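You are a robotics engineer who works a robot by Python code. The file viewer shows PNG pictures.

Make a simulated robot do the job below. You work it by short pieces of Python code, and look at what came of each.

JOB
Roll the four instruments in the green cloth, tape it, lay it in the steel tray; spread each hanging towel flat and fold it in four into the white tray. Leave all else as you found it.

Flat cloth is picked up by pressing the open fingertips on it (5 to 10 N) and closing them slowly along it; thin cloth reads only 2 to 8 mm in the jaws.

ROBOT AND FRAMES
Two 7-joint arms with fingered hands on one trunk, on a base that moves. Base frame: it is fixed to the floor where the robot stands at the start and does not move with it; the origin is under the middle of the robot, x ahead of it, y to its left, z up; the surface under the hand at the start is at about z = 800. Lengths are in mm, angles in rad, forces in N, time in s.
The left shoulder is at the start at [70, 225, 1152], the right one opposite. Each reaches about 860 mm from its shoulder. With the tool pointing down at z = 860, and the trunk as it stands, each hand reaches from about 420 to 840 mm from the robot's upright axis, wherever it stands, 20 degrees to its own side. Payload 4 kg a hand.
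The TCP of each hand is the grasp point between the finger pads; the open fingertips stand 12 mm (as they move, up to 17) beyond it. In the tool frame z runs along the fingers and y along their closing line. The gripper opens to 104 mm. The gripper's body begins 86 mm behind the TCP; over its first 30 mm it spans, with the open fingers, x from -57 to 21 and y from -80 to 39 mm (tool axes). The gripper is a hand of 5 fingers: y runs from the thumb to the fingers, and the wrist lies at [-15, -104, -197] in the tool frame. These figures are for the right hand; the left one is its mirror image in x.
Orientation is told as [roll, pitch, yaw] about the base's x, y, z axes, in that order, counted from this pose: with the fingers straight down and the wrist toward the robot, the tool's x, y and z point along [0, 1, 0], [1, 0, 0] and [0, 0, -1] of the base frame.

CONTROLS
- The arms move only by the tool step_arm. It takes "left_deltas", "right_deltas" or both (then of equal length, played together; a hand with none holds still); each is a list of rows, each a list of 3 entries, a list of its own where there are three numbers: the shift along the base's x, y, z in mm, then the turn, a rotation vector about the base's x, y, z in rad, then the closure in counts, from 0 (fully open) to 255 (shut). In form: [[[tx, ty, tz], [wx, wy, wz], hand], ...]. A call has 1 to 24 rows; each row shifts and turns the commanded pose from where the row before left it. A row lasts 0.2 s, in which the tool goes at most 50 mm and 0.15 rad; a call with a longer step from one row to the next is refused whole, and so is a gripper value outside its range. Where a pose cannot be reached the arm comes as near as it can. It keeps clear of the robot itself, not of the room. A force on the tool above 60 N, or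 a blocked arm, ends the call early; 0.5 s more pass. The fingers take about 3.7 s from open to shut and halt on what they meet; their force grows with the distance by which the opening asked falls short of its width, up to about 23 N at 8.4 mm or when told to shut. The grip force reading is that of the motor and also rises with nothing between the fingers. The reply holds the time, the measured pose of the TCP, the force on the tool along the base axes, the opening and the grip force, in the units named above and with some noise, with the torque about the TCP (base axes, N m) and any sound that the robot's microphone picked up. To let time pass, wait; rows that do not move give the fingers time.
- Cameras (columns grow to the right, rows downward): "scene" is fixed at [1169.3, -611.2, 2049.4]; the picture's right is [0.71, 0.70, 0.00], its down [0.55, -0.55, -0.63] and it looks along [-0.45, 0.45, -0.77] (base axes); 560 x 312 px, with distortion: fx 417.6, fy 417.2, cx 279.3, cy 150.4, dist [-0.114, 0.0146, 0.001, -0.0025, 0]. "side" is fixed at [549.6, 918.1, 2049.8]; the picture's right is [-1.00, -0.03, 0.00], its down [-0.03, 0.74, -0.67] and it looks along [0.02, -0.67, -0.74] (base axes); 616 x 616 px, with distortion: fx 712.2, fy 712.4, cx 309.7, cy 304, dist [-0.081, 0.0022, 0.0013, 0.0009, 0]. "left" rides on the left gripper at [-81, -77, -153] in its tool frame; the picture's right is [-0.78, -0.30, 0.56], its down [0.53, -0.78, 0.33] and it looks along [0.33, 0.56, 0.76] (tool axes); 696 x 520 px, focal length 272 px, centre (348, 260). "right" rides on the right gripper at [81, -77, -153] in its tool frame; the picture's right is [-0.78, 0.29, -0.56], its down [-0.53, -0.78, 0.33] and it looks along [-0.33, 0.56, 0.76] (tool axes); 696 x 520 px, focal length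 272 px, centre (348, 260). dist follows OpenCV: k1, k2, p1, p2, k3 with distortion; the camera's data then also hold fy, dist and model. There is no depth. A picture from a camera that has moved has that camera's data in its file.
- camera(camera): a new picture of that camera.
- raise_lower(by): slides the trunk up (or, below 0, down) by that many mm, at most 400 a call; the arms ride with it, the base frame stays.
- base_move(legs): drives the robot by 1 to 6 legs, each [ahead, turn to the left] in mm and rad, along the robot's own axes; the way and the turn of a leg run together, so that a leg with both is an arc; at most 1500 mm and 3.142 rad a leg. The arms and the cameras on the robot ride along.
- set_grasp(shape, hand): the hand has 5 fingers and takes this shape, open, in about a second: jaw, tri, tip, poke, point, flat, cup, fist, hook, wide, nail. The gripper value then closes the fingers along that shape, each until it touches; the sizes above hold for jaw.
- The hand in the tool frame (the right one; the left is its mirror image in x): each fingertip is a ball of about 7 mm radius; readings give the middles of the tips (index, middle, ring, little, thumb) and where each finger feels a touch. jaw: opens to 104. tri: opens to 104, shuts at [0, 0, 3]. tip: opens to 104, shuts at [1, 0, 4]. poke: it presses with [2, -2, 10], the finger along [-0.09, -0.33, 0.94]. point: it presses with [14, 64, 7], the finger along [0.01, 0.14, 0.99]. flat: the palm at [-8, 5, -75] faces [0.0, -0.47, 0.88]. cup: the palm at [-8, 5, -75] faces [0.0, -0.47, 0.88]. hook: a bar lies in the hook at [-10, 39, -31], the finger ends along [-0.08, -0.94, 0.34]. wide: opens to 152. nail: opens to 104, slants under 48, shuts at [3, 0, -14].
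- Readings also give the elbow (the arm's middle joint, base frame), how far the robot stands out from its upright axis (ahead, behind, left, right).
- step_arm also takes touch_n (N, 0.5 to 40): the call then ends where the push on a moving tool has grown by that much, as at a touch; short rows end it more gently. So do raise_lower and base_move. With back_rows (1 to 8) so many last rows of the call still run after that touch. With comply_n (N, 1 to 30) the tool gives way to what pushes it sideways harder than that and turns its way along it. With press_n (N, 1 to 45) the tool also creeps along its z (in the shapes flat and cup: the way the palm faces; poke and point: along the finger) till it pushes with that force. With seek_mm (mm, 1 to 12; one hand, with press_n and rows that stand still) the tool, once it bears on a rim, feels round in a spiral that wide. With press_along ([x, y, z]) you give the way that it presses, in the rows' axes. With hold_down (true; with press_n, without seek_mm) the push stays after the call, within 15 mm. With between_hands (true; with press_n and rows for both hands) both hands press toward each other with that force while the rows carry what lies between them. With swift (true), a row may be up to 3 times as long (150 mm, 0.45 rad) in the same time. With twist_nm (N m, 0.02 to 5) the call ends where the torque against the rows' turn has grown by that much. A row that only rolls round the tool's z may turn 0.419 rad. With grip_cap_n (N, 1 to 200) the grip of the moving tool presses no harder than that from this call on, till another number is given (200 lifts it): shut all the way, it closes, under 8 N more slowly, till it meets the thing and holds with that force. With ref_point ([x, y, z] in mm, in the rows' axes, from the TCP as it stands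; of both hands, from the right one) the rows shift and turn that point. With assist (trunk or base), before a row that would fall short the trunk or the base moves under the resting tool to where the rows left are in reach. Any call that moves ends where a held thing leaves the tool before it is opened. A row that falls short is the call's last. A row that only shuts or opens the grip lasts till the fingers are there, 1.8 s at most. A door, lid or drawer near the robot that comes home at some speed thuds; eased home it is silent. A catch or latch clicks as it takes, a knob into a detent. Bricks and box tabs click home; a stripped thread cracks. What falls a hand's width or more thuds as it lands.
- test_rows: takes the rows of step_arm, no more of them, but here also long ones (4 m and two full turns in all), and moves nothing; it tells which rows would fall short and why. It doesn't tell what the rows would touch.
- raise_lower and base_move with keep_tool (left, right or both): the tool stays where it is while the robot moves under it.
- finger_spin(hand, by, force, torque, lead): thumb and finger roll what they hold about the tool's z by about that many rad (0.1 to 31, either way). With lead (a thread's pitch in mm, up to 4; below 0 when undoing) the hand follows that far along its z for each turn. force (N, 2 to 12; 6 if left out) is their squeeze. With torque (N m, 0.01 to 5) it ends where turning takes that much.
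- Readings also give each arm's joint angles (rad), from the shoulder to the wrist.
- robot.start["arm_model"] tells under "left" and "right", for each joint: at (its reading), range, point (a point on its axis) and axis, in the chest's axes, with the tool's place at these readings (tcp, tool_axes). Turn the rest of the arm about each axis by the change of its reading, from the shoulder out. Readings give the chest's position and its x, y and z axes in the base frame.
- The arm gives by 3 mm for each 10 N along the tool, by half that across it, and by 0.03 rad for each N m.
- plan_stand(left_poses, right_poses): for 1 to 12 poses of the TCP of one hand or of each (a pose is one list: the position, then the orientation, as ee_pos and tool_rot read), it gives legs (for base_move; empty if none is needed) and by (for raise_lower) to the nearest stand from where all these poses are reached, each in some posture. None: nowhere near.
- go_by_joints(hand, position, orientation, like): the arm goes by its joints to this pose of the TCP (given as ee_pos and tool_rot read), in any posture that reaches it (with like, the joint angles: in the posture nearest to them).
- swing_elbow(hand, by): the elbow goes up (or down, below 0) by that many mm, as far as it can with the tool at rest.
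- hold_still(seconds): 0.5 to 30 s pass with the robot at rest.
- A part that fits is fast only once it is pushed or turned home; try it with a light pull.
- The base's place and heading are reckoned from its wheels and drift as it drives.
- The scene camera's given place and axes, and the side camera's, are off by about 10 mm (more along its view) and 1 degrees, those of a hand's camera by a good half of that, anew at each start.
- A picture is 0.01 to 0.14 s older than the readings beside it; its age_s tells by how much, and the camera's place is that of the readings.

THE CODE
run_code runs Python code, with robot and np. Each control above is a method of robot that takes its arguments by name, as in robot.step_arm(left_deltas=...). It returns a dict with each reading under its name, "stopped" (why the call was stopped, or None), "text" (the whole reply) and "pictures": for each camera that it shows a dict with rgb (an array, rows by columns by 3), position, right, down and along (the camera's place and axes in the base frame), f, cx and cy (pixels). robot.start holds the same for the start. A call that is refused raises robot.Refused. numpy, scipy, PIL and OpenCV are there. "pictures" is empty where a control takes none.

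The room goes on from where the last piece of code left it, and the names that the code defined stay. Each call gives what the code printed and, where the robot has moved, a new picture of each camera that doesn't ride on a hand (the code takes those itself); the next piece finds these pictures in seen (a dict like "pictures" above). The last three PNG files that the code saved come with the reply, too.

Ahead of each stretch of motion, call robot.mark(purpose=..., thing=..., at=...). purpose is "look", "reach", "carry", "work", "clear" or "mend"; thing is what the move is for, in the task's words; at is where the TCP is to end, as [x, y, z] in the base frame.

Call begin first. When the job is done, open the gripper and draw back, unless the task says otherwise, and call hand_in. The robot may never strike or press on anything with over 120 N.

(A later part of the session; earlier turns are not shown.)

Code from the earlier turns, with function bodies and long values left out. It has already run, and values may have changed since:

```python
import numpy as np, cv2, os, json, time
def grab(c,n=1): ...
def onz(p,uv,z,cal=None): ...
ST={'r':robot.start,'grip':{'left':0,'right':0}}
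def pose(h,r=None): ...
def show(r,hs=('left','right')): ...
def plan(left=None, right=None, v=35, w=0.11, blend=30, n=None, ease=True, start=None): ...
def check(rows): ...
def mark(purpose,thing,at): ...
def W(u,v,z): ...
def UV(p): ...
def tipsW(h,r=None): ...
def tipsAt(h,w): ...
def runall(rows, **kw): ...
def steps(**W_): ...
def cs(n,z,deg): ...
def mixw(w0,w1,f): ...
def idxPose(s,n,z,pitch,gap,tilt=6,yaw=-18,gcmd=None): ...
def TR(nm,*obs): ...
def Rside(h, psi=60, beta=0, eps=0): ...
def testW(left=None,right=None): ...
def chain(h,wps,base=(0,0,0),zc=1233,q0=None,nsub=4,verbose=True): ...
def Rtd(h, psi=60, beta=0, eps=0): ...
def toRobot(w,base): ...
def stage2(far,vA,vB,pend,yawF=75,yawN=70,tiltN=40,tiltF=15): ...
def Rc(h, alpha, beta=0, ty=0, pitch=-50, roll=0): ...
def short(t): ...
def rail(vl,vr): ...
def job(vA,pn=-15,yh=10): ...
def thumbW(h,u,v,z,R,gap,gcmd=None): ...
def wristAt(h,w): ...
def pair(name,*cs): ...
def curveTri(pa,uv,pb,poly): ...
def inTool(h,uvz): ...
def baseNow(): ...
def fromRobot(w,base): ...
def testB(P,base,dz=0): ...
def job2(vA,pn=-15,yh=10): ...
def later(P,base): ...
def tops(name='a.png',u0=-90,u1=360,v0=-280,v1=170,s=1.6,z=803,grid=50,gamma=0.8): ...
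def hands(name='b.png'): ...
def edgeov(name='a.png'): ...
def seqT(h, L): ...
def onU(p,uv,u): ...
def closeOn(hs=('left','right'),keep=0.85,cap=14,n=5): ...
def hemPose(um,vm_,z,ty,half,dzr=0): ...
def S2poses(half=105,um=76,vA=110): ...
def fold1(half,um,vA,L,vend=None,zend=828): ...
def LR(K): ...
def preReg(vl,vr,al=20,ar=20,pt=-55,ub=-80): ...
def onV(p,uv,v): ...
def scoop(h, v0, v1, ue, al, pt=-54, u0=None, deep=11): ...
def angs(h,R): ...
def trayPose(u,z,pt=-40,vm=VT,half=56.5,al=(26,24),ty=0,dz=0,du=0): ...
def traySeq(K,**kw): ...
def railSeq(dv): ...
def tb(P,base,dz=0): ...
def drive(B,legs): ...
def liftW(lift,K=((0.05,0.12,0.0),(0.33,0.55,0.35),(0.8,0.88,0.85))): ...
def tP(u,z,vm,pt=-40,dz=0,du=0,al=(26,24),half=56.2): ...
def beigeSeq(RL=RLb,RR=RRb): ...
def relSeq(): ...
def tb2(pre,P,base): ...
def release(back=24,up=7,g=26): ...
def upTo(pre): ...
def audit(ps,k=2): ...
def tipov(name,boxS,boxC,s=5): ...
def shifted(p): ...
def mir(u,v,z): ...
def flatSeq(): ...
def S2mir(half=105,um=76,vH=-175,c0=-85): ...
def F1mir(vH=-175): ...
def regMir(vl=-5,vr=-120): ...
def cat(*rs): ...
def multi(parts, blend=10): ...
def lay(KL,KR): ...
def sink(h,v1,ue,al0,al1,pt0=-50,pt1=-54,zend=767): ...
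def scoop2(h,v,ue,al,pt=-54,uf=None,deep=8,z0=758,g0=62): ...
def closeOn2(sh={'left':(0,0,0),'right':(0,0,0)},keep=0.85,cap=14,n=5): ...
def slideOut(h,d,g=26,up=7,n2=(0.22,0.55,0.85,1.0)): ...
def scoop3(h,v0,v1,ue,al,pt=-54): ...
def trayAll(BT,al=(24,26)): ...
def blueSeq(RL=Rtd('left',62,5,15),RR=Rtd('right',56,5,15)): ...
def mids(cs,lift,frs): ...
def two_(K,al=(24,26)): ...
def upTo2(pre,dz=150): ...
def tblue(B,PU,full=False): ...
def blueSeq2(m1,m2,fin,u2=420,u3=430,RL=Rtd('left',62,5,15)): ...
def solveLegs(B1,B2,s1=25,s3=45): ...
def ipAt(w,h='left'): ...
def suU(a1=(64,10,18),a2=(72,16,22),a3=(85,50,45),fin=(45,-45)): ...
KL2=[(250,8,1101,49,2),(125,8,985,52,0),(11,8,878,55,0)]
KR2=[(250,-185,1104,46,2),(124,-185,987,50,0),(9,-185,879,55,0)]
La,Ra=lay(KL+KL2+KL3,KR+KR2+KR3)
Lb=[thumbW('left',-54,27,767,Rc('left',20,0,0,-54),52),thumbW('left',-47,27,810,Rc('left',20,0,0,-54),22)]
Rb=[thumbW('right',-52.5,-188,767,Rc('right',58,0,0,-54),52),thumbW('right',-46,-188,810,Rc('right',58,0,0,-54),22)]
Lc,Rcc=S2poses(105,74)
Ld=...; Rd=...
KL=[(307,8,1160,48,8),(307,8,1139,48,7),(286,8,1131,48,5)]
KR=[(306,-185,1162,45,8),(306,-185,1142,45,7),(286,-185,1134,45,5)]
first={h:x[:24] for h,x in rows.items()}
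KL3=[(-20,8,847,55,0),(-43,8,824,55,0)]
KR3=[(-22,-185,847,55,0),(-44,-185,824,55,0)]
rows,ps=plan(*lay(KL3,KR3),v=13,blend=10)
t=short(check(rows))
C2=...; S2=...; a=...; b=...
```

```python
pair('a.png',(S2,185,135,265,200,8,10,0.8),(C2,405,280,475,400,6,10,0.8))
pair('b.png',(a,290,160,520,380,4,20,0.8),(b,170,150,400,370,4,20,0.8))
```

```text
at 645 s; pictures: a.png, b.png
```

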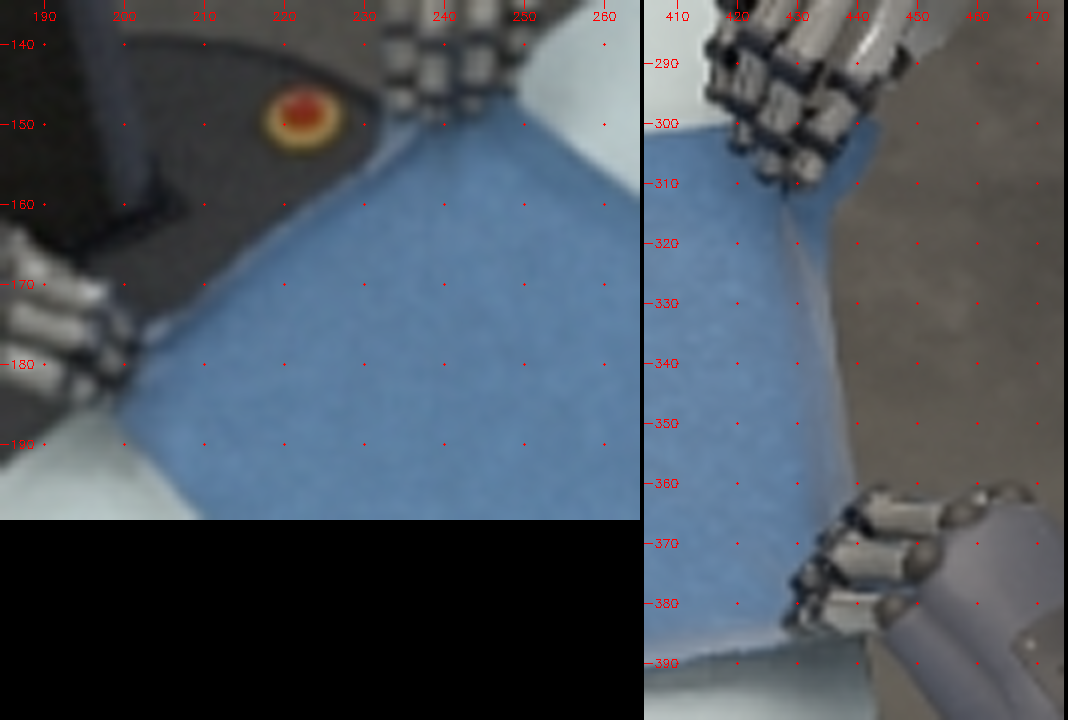

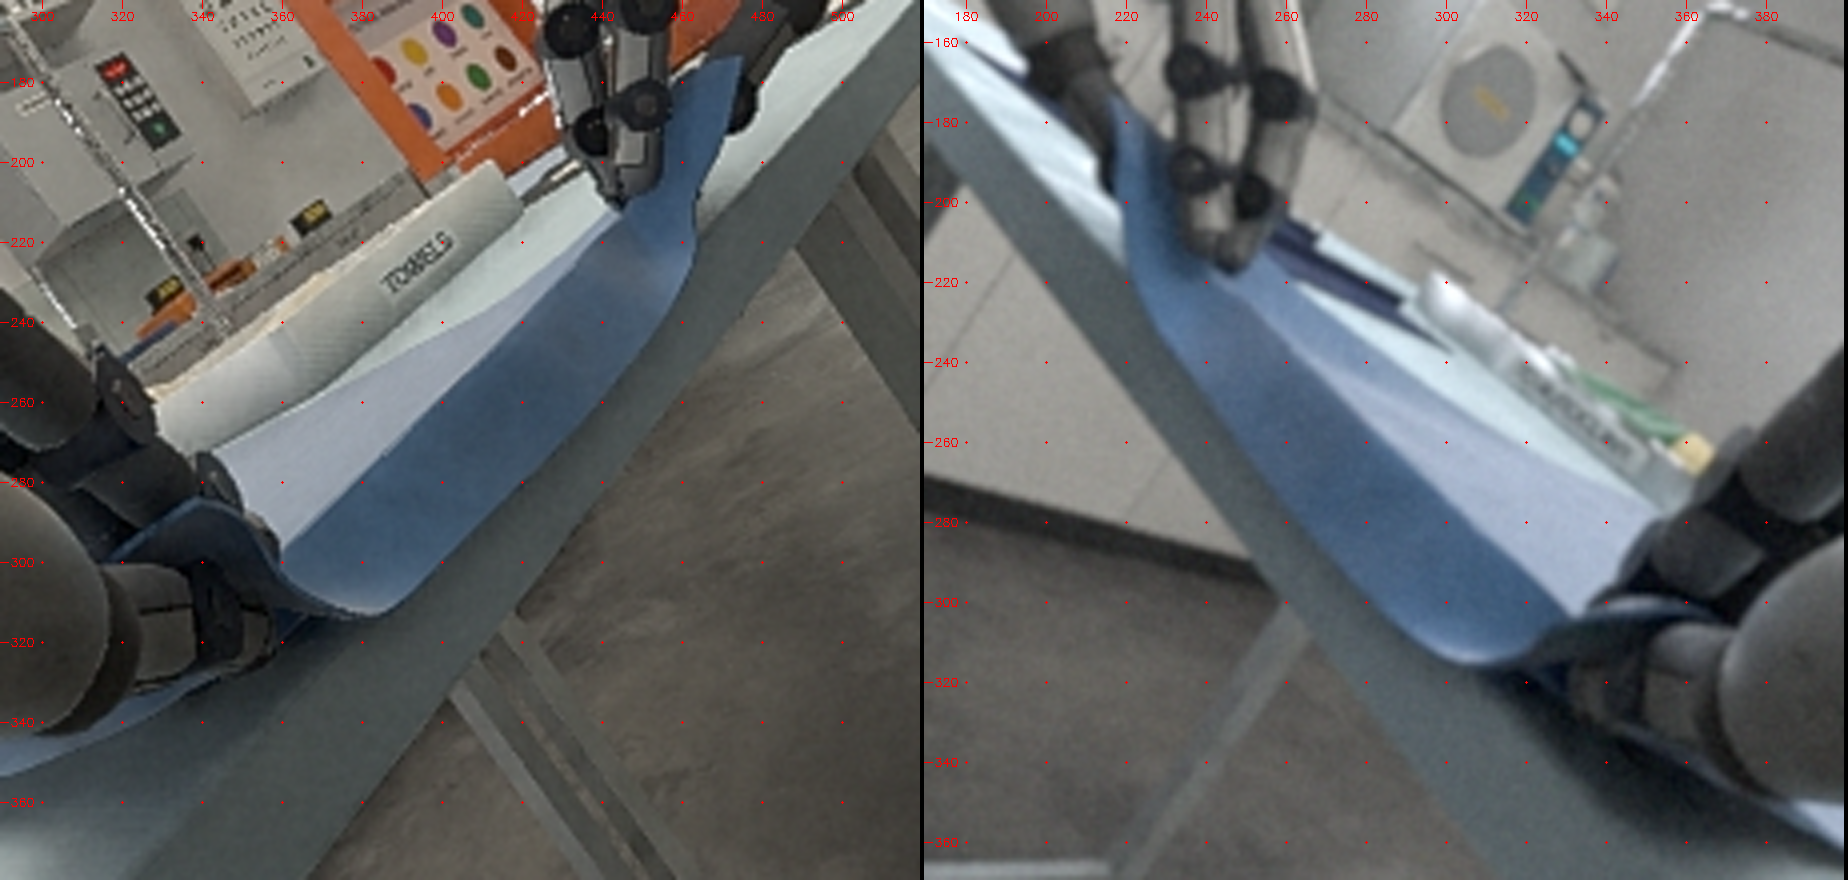

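```python
hemC=[(443.5,300),(441,308),(436.5,314),(435.5,325),(436.5,337),(438,350),(440,361),(441,372)]
for uv in [(400,299),(420,279),(440,258),(455,240),(463,222),(470,195),(474.5,174)]: print('hem',uv,curveTri(a,uv,C2,hemC))
hemS=[(231,140),(232,147),(231,152),(229,156),(220,162),(212,169),(206,174),(202,174)]
for uv in [(216,173),(219,200),(223,222),(240,245),(262,280),(285,306)]: print('hemS',uv,curveTri(b,uv,S2,hemS))
TR('Rtop',(C2,(443.5,299.5)),(a,(474.5,174)))
for uv in [(420,384),(410,389.5),(395,392.5)]: print(UV(onz(C2,uv,815)[0]),UV(onz(C2,uv,805)[0]))
print(UV(onz(S2,(249,147),818)[0]),UV(onz(S2,(199,186),818)[0]))
```

```text
hem (400, 299) (array([-44.9, -37.6, 795.2]), 0.1)
hem (420, 279) (array([-45.6, -68. , 793.8]), 0.1)
hem (440, 258) (array([ -46.4, -104.6,  792.8]), 0.1)
hem (455, 240) (array([ -48.1, -137.4,  793.9]), 0.0)
hem (463, 222) (array([ -50.2, -163.6,  801. ]), 0.1)
hem (470, 195) (array([ -61.8, -183.6,  819.4]), 0.0)
hem (474.5, 174) (array([ -70.4, -198.5,  834.3]), 1.4)
hemS (216, 173) (array([-78.5,  13.6, 845.6]), 2.7)
hemS (219, 200) (array([-65.1,   4.8, 823.9]), 0.1)
hemS (223, 222) (array([-55.2,  -7.9, 807.3]), 0.0)
hemS (240, 245) (array([-45.3, -40.7, 800.8]), 0.0)
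hemS (262, 280) (array([ -49.7, -101.6,  797. ]), 0.0)
hemS (285, 306) (array([ -48.2, -139.1,  797.2]), 0.0)
Rtop [ -69.7 -199.4  834. ] [ 0.7 -0.6 -0.1  0.4]
[  9.4  26.5 815. ] [  7.5  19.4 805. ]
[ 32.1  40.4 815. ] [ 30.4  33.4 805. ]
[ 64.4  47.7 815. ] [ 62.9  40.7 805. ]
[ -8.1  42.8 818. ] [ -12.8 -209.2  818. ]
at 645 s; pictures: none, as the robot has not moved
```

```python
Ls=sink('left',25,-54,55,20); Rs=sink('right',-190,-52.5,55,58)
rows=steps(left=Ls,right=Rs)
t=short(check(rows)); print(t,max(np.linalg.norm(x[1]) for x in rows['left']))
for l,q in zip(Ls,Rs): print(tipsAt('left',(l[0],l[1],30))[[0,3]].round(0).tolist(),UV(l[0]).round(0),UV(q[0]).round(0))
if t=='OK':
    mark('clear','blue towel',(Ls[-1][0]+Rs[-1][0])/2)
    r=runall(rows); show(r)
    print(tipsW('left'),tipsW('right'))
    S2=grab('scene',3); C2=grab('side',3); a=grab('left',2); b=grab('right',2)
    hands('b.png'); tops('a.png')
```

```text
OK 0.09222582700045862
[[-36.0, -11.0, 840.0], [-3.0, 27.0, 852.0]] [-42.   7. 825.] [ -41. -183.  826.]
[[-38.0, -8.0, 840.0], [-7.0, 31.0, 852.0]] [-44.   9. 826.] [ -44. -183.  826.]
[[-39.0, -5.0, 842.0], [-12.0, 37.0, 854.0]] [-47.  12. 827.] [ -46. -182.  827.]
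[[-39.0, -1.0, 839.0], [-15.0, 43.0, 851.0]] [-48.  14. 825.] [ -48. -182.  825.]
[[-36.0, 2.0, 834.0], [-17.0, 48.0, 846.0]] [-46.  17. 819.] [ -47. -181.  819.]
[[-33.0, 5.0, 827.0], [-18.0, 52.0, 839.0]] [-44.  18. 812.] [ -46. -180.  812.]
[[-30.0, 7.0, 821.0], [-19.0, 55.0, 832.0]] [-42.  19. 805.] [ -46. -179.  805.]
[[-28.0, 8.0, 815.0], [-20.0, 57.0, 827.0]] [-41.  19. 800.] [ -45. -178.  800.]
[[-26.0, 8.0, 811.0], [-20.0, 57.0, 823.0]] [-39.  19. 796.] [ -44. -176.  796.]
[[-24.0, 8.0, 812.0], [-19.0, 57.0, 823.0]] [-38.  19. 796.] [ -43. -175.  796.]
t 647.4 stopped: None
  left [314.7   7.9 795.7] rpy [  0.1 -53.7 -17. ] F [-2.8  1.6  1. ] gap 50.8 gf 0.1
  right [ 319.7 -187.2  796. ] rpy [ -0.1 -53.9  60.8] F [ 1.7 -1.1  2.8] gap 51.4 gf 0.0
   left joints allow a turn about the tool's z of [4.712, -2.443]
   right joints allow a turn about the tool's z of [1.047, -1.745]
[[-18.2   6.  819.7]
 [-12.9  21.1 819.8]
 [-10.2  38.1 821.4]
 [-11.9  56.1 831.7]
 [-53.8  25.3 766.1]] [[ -35.7 -153.8  819.3]
 [ -21.9 -163.1  820.4]
 [  -8.6 -173.5  822.4]
 [  -2.9 -188.1  831.6]
 [ -51.9 -190.4  766.8]]
at 647 s; pictures: scene, side, b.png, a.png
```

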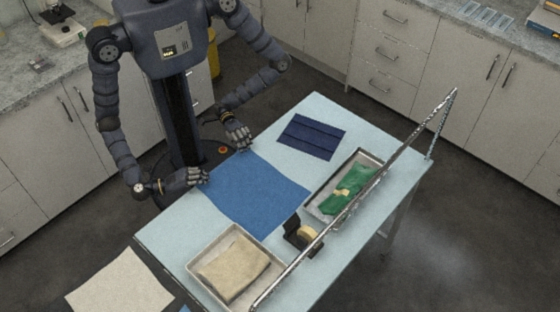

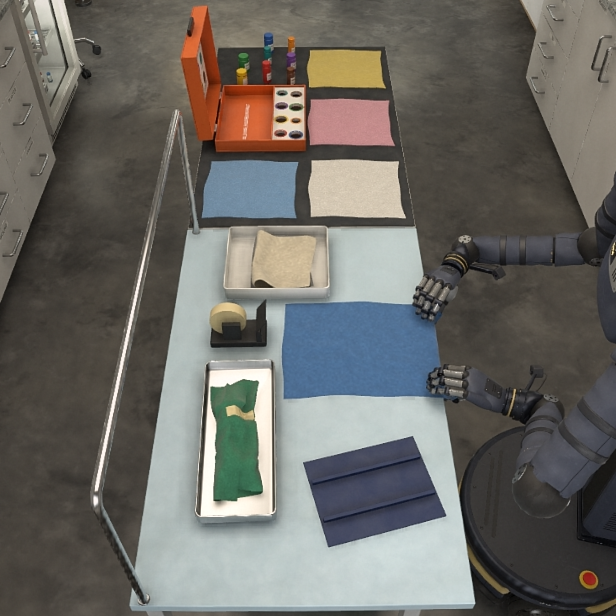

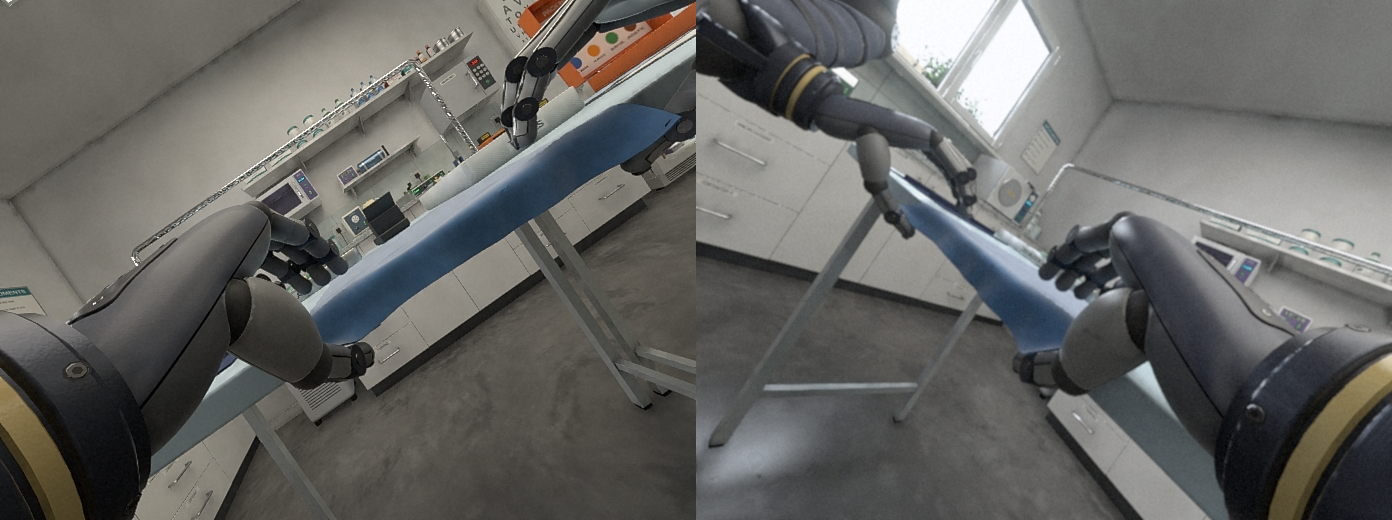

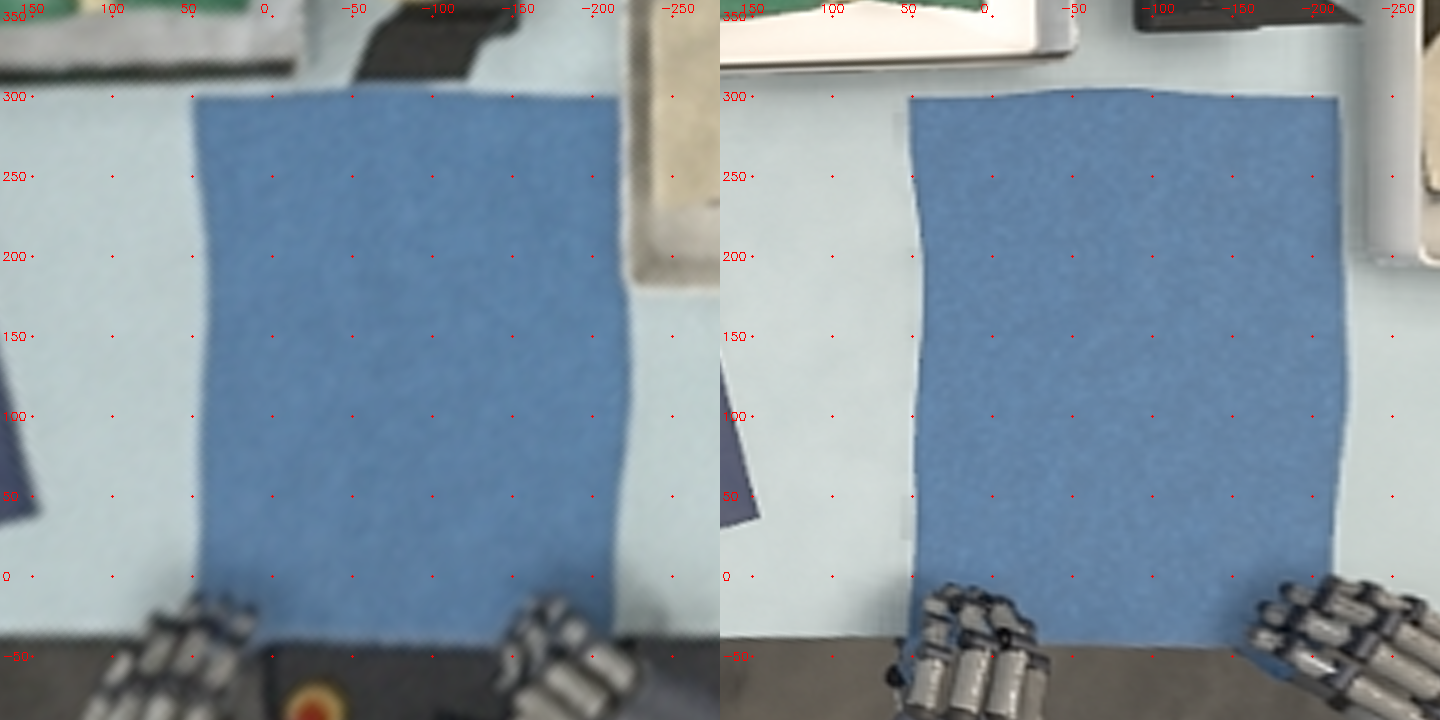

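```python
Ls=seqT('left',[(-54,25,762,20,-54,56,63),(-54,25,758,20,-54,61,63),(-54,25,757,20,-54,63,63)])
Rs=seqT('right',[(-52.5,-190,762,58,-54,56,63),(-52.5,-190,758,58,-54,61,63),(-52.5,-190,757,58,-54,63,63)])
rows=steps(left=Ls+[Ls[-1]]*5,right=Rs+[Rs[-1]]*5)
t=short(check(rows)); print(t)
if t=='OK':
    mark('clear','blue towel',(Ls[-1][0]+Rs[-1][0])/2)
    r=runall(rows); show(r)
    print(tipsW('left'),tipsW('right'))
    S2=grab('scene',3); C2=grab('side',3); a=grab('left',2); b=grab('right',2)
    hands('b.png'); pair('a.png',(a,270,260,450,420,4,20,0.8),(a,560,80,696,220,4,20,0.8),(b,180,170,400,400,3,20,0.8))
```

```text
OK
t 649.0 stopped: None
  left [317.8   6.9 791.3] rpy [ -0.3 -54.1 -16.7] F [-2.8  1.2  1.1] gap 63.2 gf 0.0
  right [ 320.5 -183.6  791. ] rpy [ -0.1 -53.9  61.3] F [ 1.6 -0.6  3.2] gap 61.6 gf 0.0
   left_mean force [-2.79, 1.19, 1.13]
   right_mean force [1.59, -0.65, 3.11]
   left joints allow a turn about the tool's z of [4.712, -2.443]
   right joints allow a turn about the tool's z of [1.047, -1.745]
[[-11.7   3.6 820.5]
 [ -6.9  19.9 820.5]
 [ -3.7  35.3 822.4]
 [ -6.8  53.7 831.3]
 [-53.6  25.  758.2]] [[ -33.9 -147.   819.8]
 [ -19.  -155.7  820. ]
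 [  -5.5 -166.3  821.8]
 [   0.9 -181.3  831.1]
 [ -52.6 -189.2  758.1]]
at 649 s; pictures: scene, side, b.png, a.png
```

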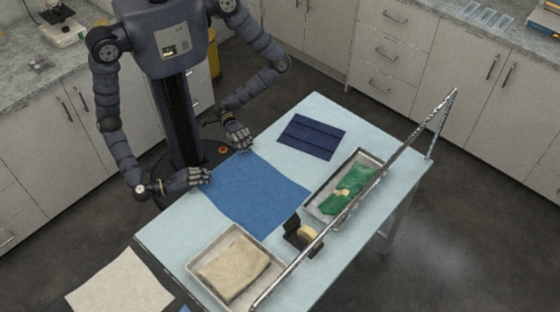

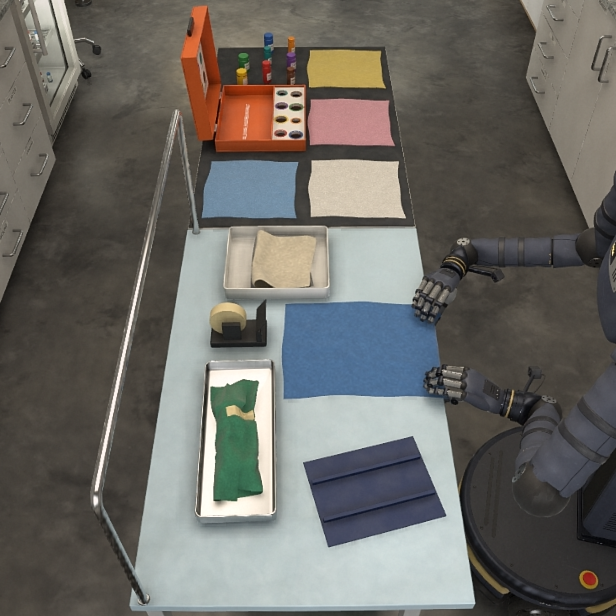

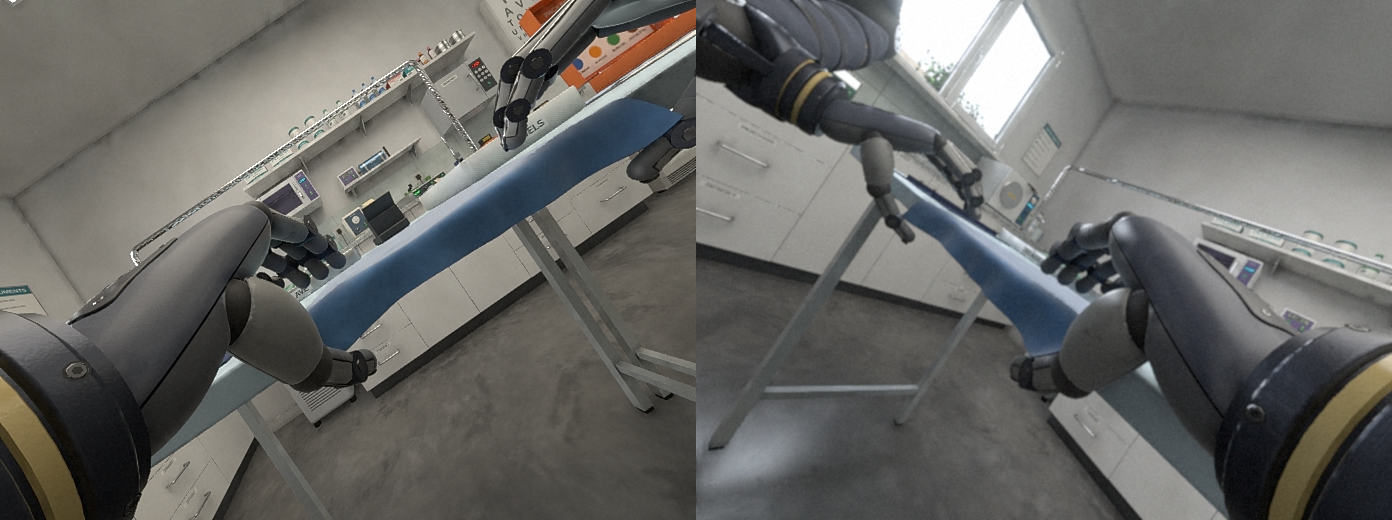

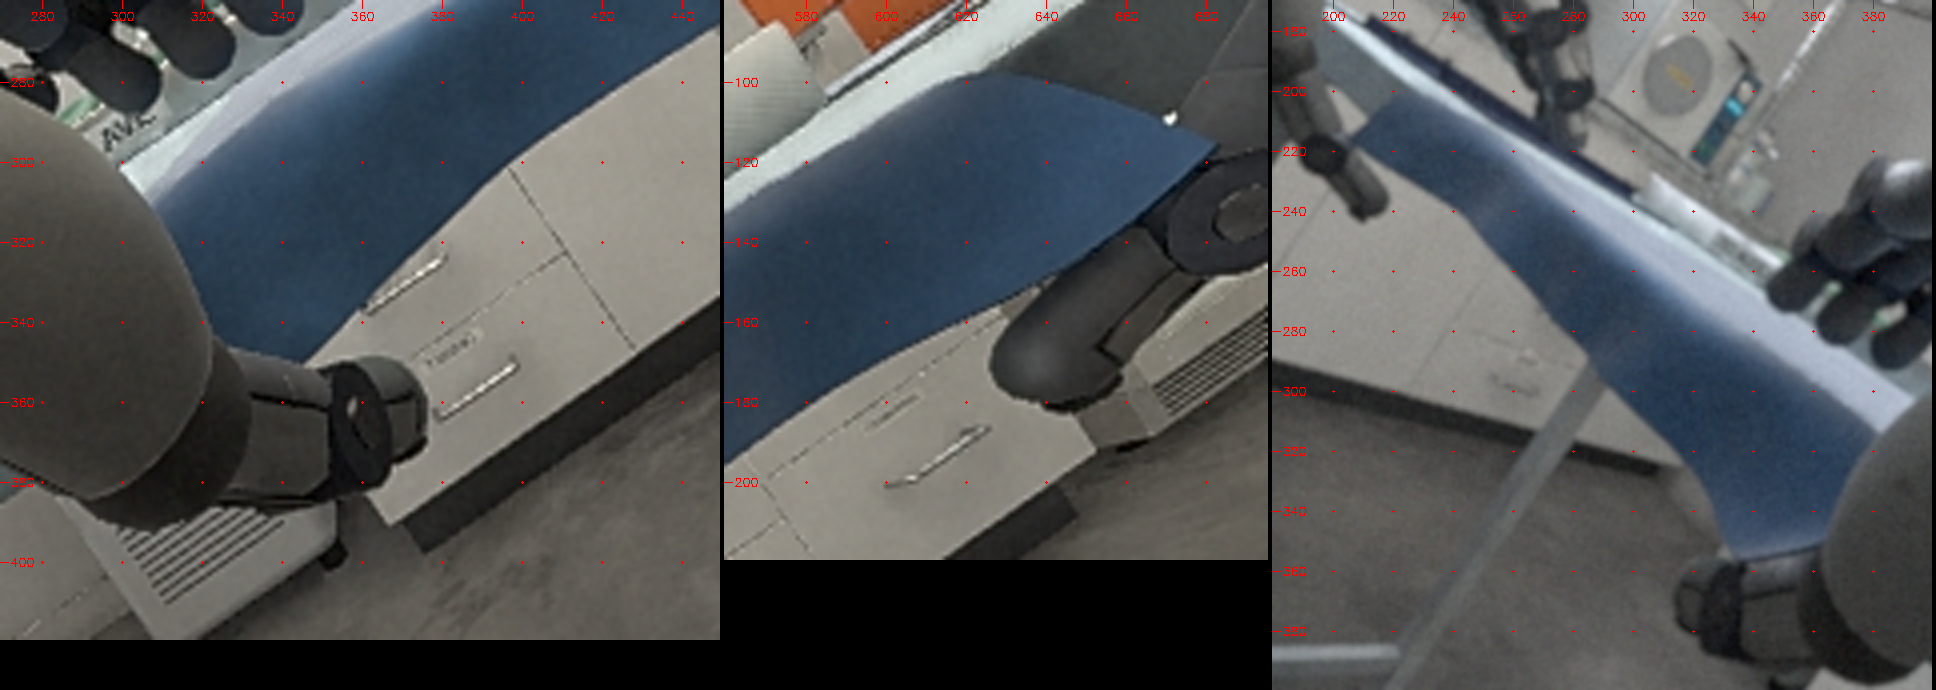

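```python
q=TR('Rcorner',(a,(682,116)),(b,(336,355))); print(inTool('right',q),np.array(ST['r']['right_fingertips'])[4])
print(onU(b,(205,218),-55),onU(b,(205,218),-50),onU(b,(205,218),-60))
print(onU(a,(345,349),-52),onU(a,(397,301),-47))
pair('a.png',(C2,415,370,475,420,10,10,0.8),(C2,405,270,475,340,8,10,0.8))
tops('b.png',-90,100,-280,110,2.2)
print({k:v for k,v in ST['r'].items() if 'touch' in k or 'feel' in k}); print(ST['r']['text'][:1500])
```

```text
Rcorner [ -74.4 -202.2  777.5] [-2.  -2.6 -2.2  2.3]
[ 11.6 -36.  -26.5] [ -0.1 -38.4   3.2]
[-55.   61.9 769.6] [-50.   73.2 767.7] [-60.   50.7 771.4]
[-52.   29.4 769.1] [-47.  -15.2 774.3]
{}
time_s: 649.0
left_ee_pos: [317.8, 6.9, 791.3]
left_tool_rot: [-0.005, -0.944, -0.292]
left_contact_force: [-2.8, 1.2, 1.1]
left_mean force: [-2.79, 1.19, 1.13]
left_moment: [0.2, 0.04, 0.04]
left_finger_gap: 63.2
left_finger_force: 0.0
left_shape: jaw
left_fingertips: [[-6.0, 39.2, 4.3], [10.9, 38.5, 3.4], [26.5, 38.8, 0.4], [42.7, 40.6, -12.3], [-0.1, -38.7, 3.0]]
left_joint angles: [0.517, 0.565, -1.923, 1.768, -1.215, -1.632, 2.042]
left_elbow: [197.0, 339.0, 979.0]
right_ee_pos: [320.5, -183.6, 791.0]
right_tool_rot: [-0.002, -0.941, 1.07]
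right_contact_force: [1.6, -0.6, 3.2]
right_mean force: [1.59, -0.65, 3.11]
right_moment: [0.14, 0.19, -0.17]
right_finger_gap: 61.6
right_finger_force: 0.0
right_shape: jaw
right_fingertips: [[6.3, 38.4, 3.8], [-11.0, 38.9, 4.1], [-28.0, 39.2, 1.5], [-41.4, 41.2, -11.5], [-0.1, -38.4, 3.2]]
right_joint angles: [-0.009, 0.271, -0.068, 1.349, 1.939, -1.283, -1.827]
right_elbow: [-62.0, -320.0, 915.0]
left joints allow a turn about the tool's z of: [4.712, -2.443]
right joints allow a turn about the tool's z of: [1.047, -1.745]
trunk travel left (down, up): [-729.0, 211.0]
robot x, y, heading: [-83.0, 2.0, -0.204]
stands out: [490.0, 270.0, 460.0, 370.0]
chest position: [-83.7, 3.3, 1233.6]
chest axes: [[0.979, -0.2038, -0.0001], [0.2038, 0.979, 0.0], [0.0001, 0.0, 1.0]]
at 649 s; pictures: a.png, b.png
```

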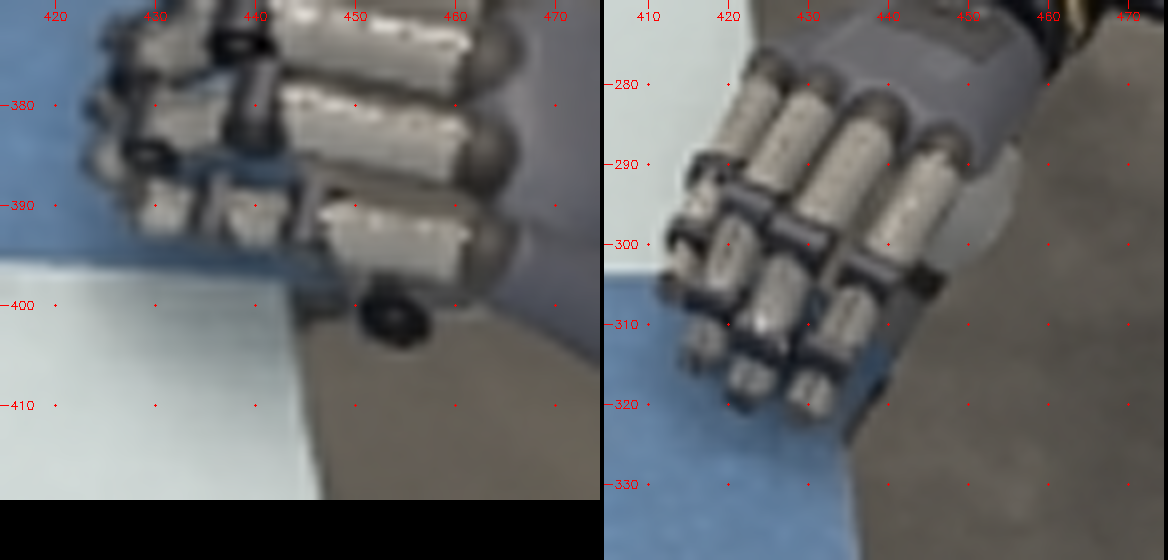

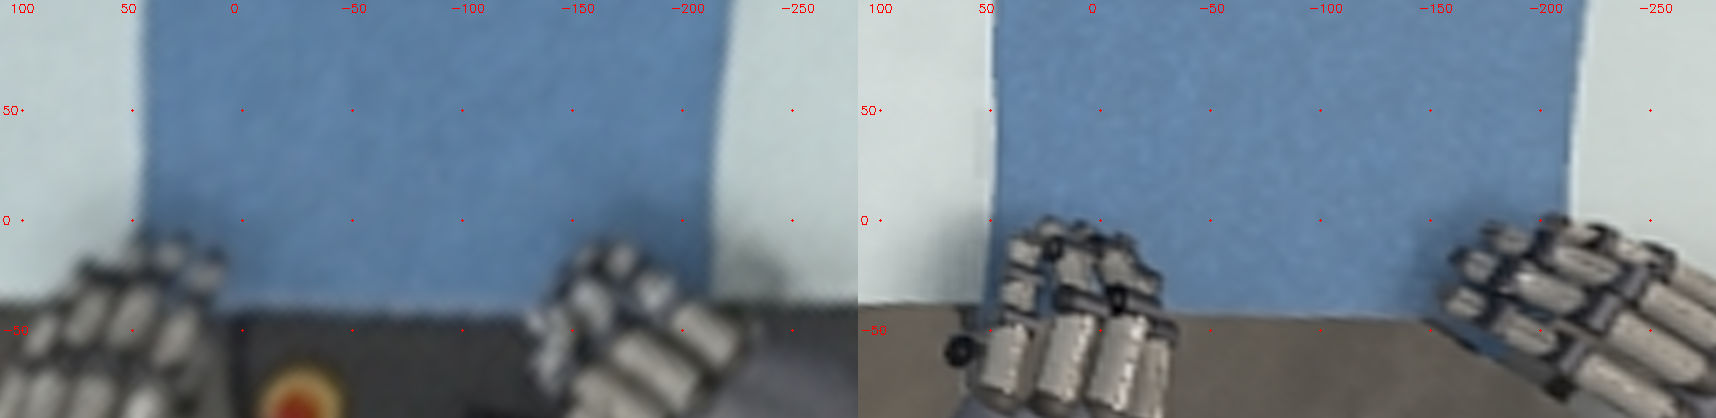

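```python
Ls=scoop2('left',26,-54,20,deep=6); Rs=scoop2('right',-190,-52.5,58,uf=-48,deep=5)
rows=steps(left=Ls,right=Rs)
t=short(check(rows)); print(t)
if t=='OK':
    mark('reach','blue towel',(Ls[-1][0]+Rs[-1][0])/2)
    r=runall(rows); show(r)
    print(tipsW('left'),tipsW('right'))
    S2=grab('scene',3); C2=grab('side',3); a=grab('left',2); b=grab('right',2)
    hands('b.png'); pair('a.png',(a,270,240,430,380,4,20,0.8),(a,540,80,696,220,4,20,0.8),(b,170,150,400,380,3,20,0.8))
```

```text
OK
t 651.9 stopped: None
  left [313.1  10.9 826.9] rpy [ -0.3 -54.1 -16.7] F [-1.2  2.1  0.4] gap 23.2 gf 0.1
  right [ 320.5 -194.3  827.9] rpy [  0.7 -54.1  60.7] F [1.9 0.8 3.3] gap 24.8 gf 0.1
   left joints allow a turn about the tool's z of [4.712, -2.443]
   right joints allow a turn about the tool's z of [1.047, -1.92]
[[-27.5  12.2 838.8]
 [-21.3  27.4 840.9]
 [-20.4  44.5 840.9]
 [-22.4  62.4 849.1]
 [-45.9  25.2 812.3]] [[ -41.6 -170.   839. ]
 [ -25.1 -177.   841.5]
 [ -13.6 -189.5  840.7]
 [  -5.8 -205.6  848.7]
 [ -47.4 -188.3  815. ]]
at 652 s; pictures: scene, side, b.png, a.png
```

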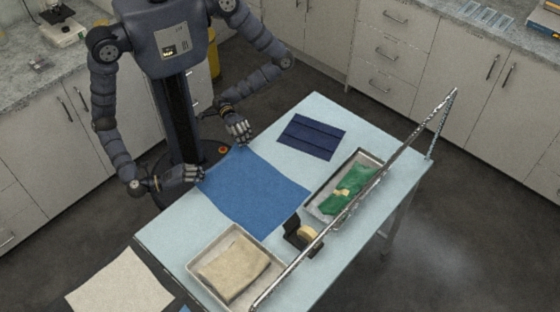

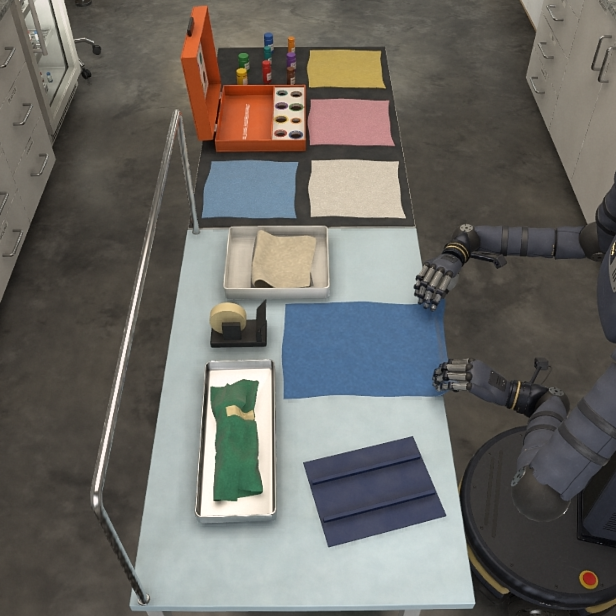

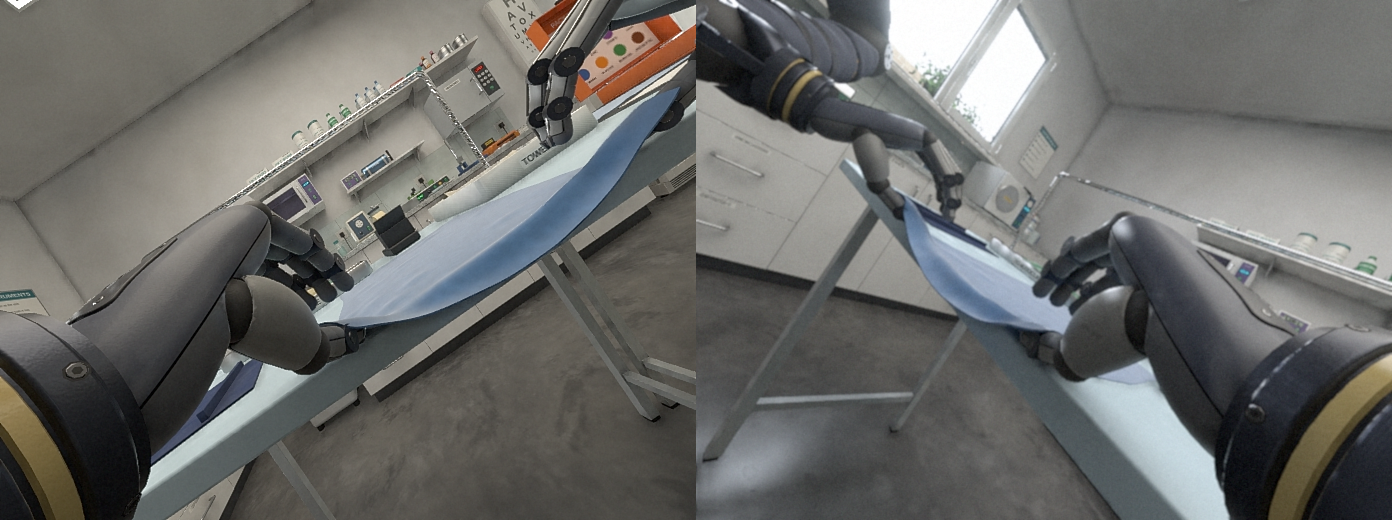

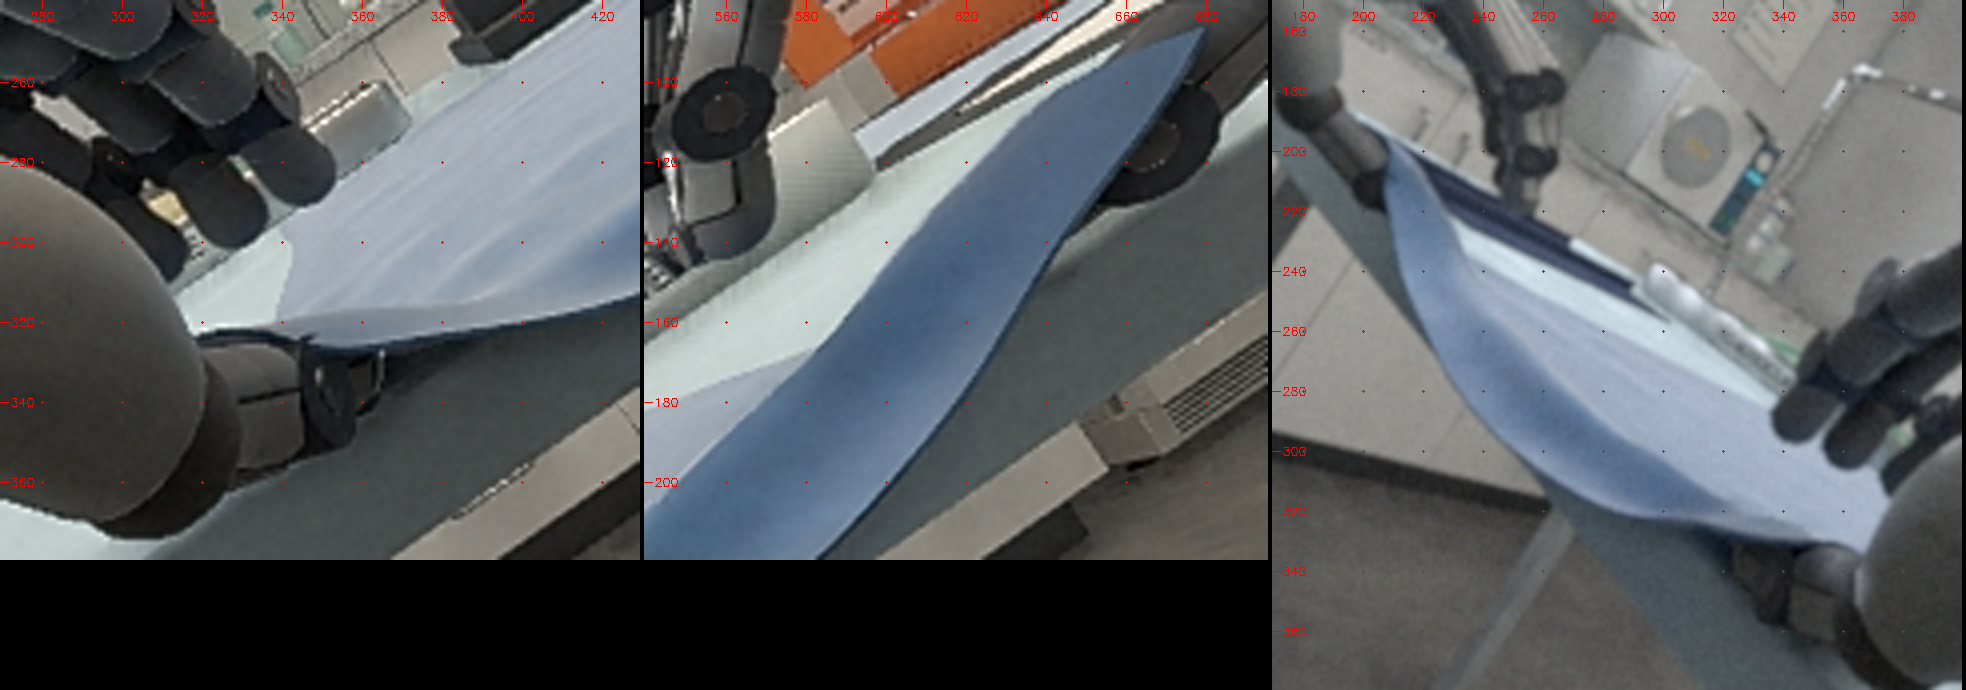

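```python
mark('reach','blue towel',W(-46,-82,820))
r=closeOn2(keep=0.8)
print(UV(pose('left')[0]),UV(pose('right')[0])); print(tipsW('left'),tipsW('right'))
S2=grab('scene',3); C2=grab('side',3); a=grab('left',2); b=grab('right',2)
hands('b.png'); pair('a.png',(a,270,240,430,380,4,20,0.8),(a,540,80,696,220,4,20,0.8),(b,170,150,400,380,3,20,0.8))
```

```text
t 653.9 stopped: None
  left [306.6  13.2 818.5] rpy [ -0.3 -54.1 -16.7] F [-4.   1.   0.6] gap 0.0 gf 14.0
  right [ 317.2 -199.5  818.5] rpy [  0.7 -54.1  60.7] F [3.3 1.1 4. ] gap 0.0 gf 14.3
   left joints allow a turn about the tool's z of [4.712, -2.443]
   right joints allow a turn about the tool's z of [1.047, -1.92]
[-45.4  25.1 818.5] [ -46.3 -187.8  818.5]
[[-42.3  16.2 818.8]
 [-36.5  33.  818. ]
 [-35.7  50.8 817.7]
 [-40.   68.7 828.8]
 [-45.9  26.8 810.2]] [[ -48.3 -180.1  818.3]
 [ -34.6 -190.2  816.3]
 [ -21.9 -202.3  817. ]
 [ -14.2 -217.3  827. ]
 [ -46.6 -190.7  807.5]]
at 659 s; pictures: scene, side, b.png, a.png
```

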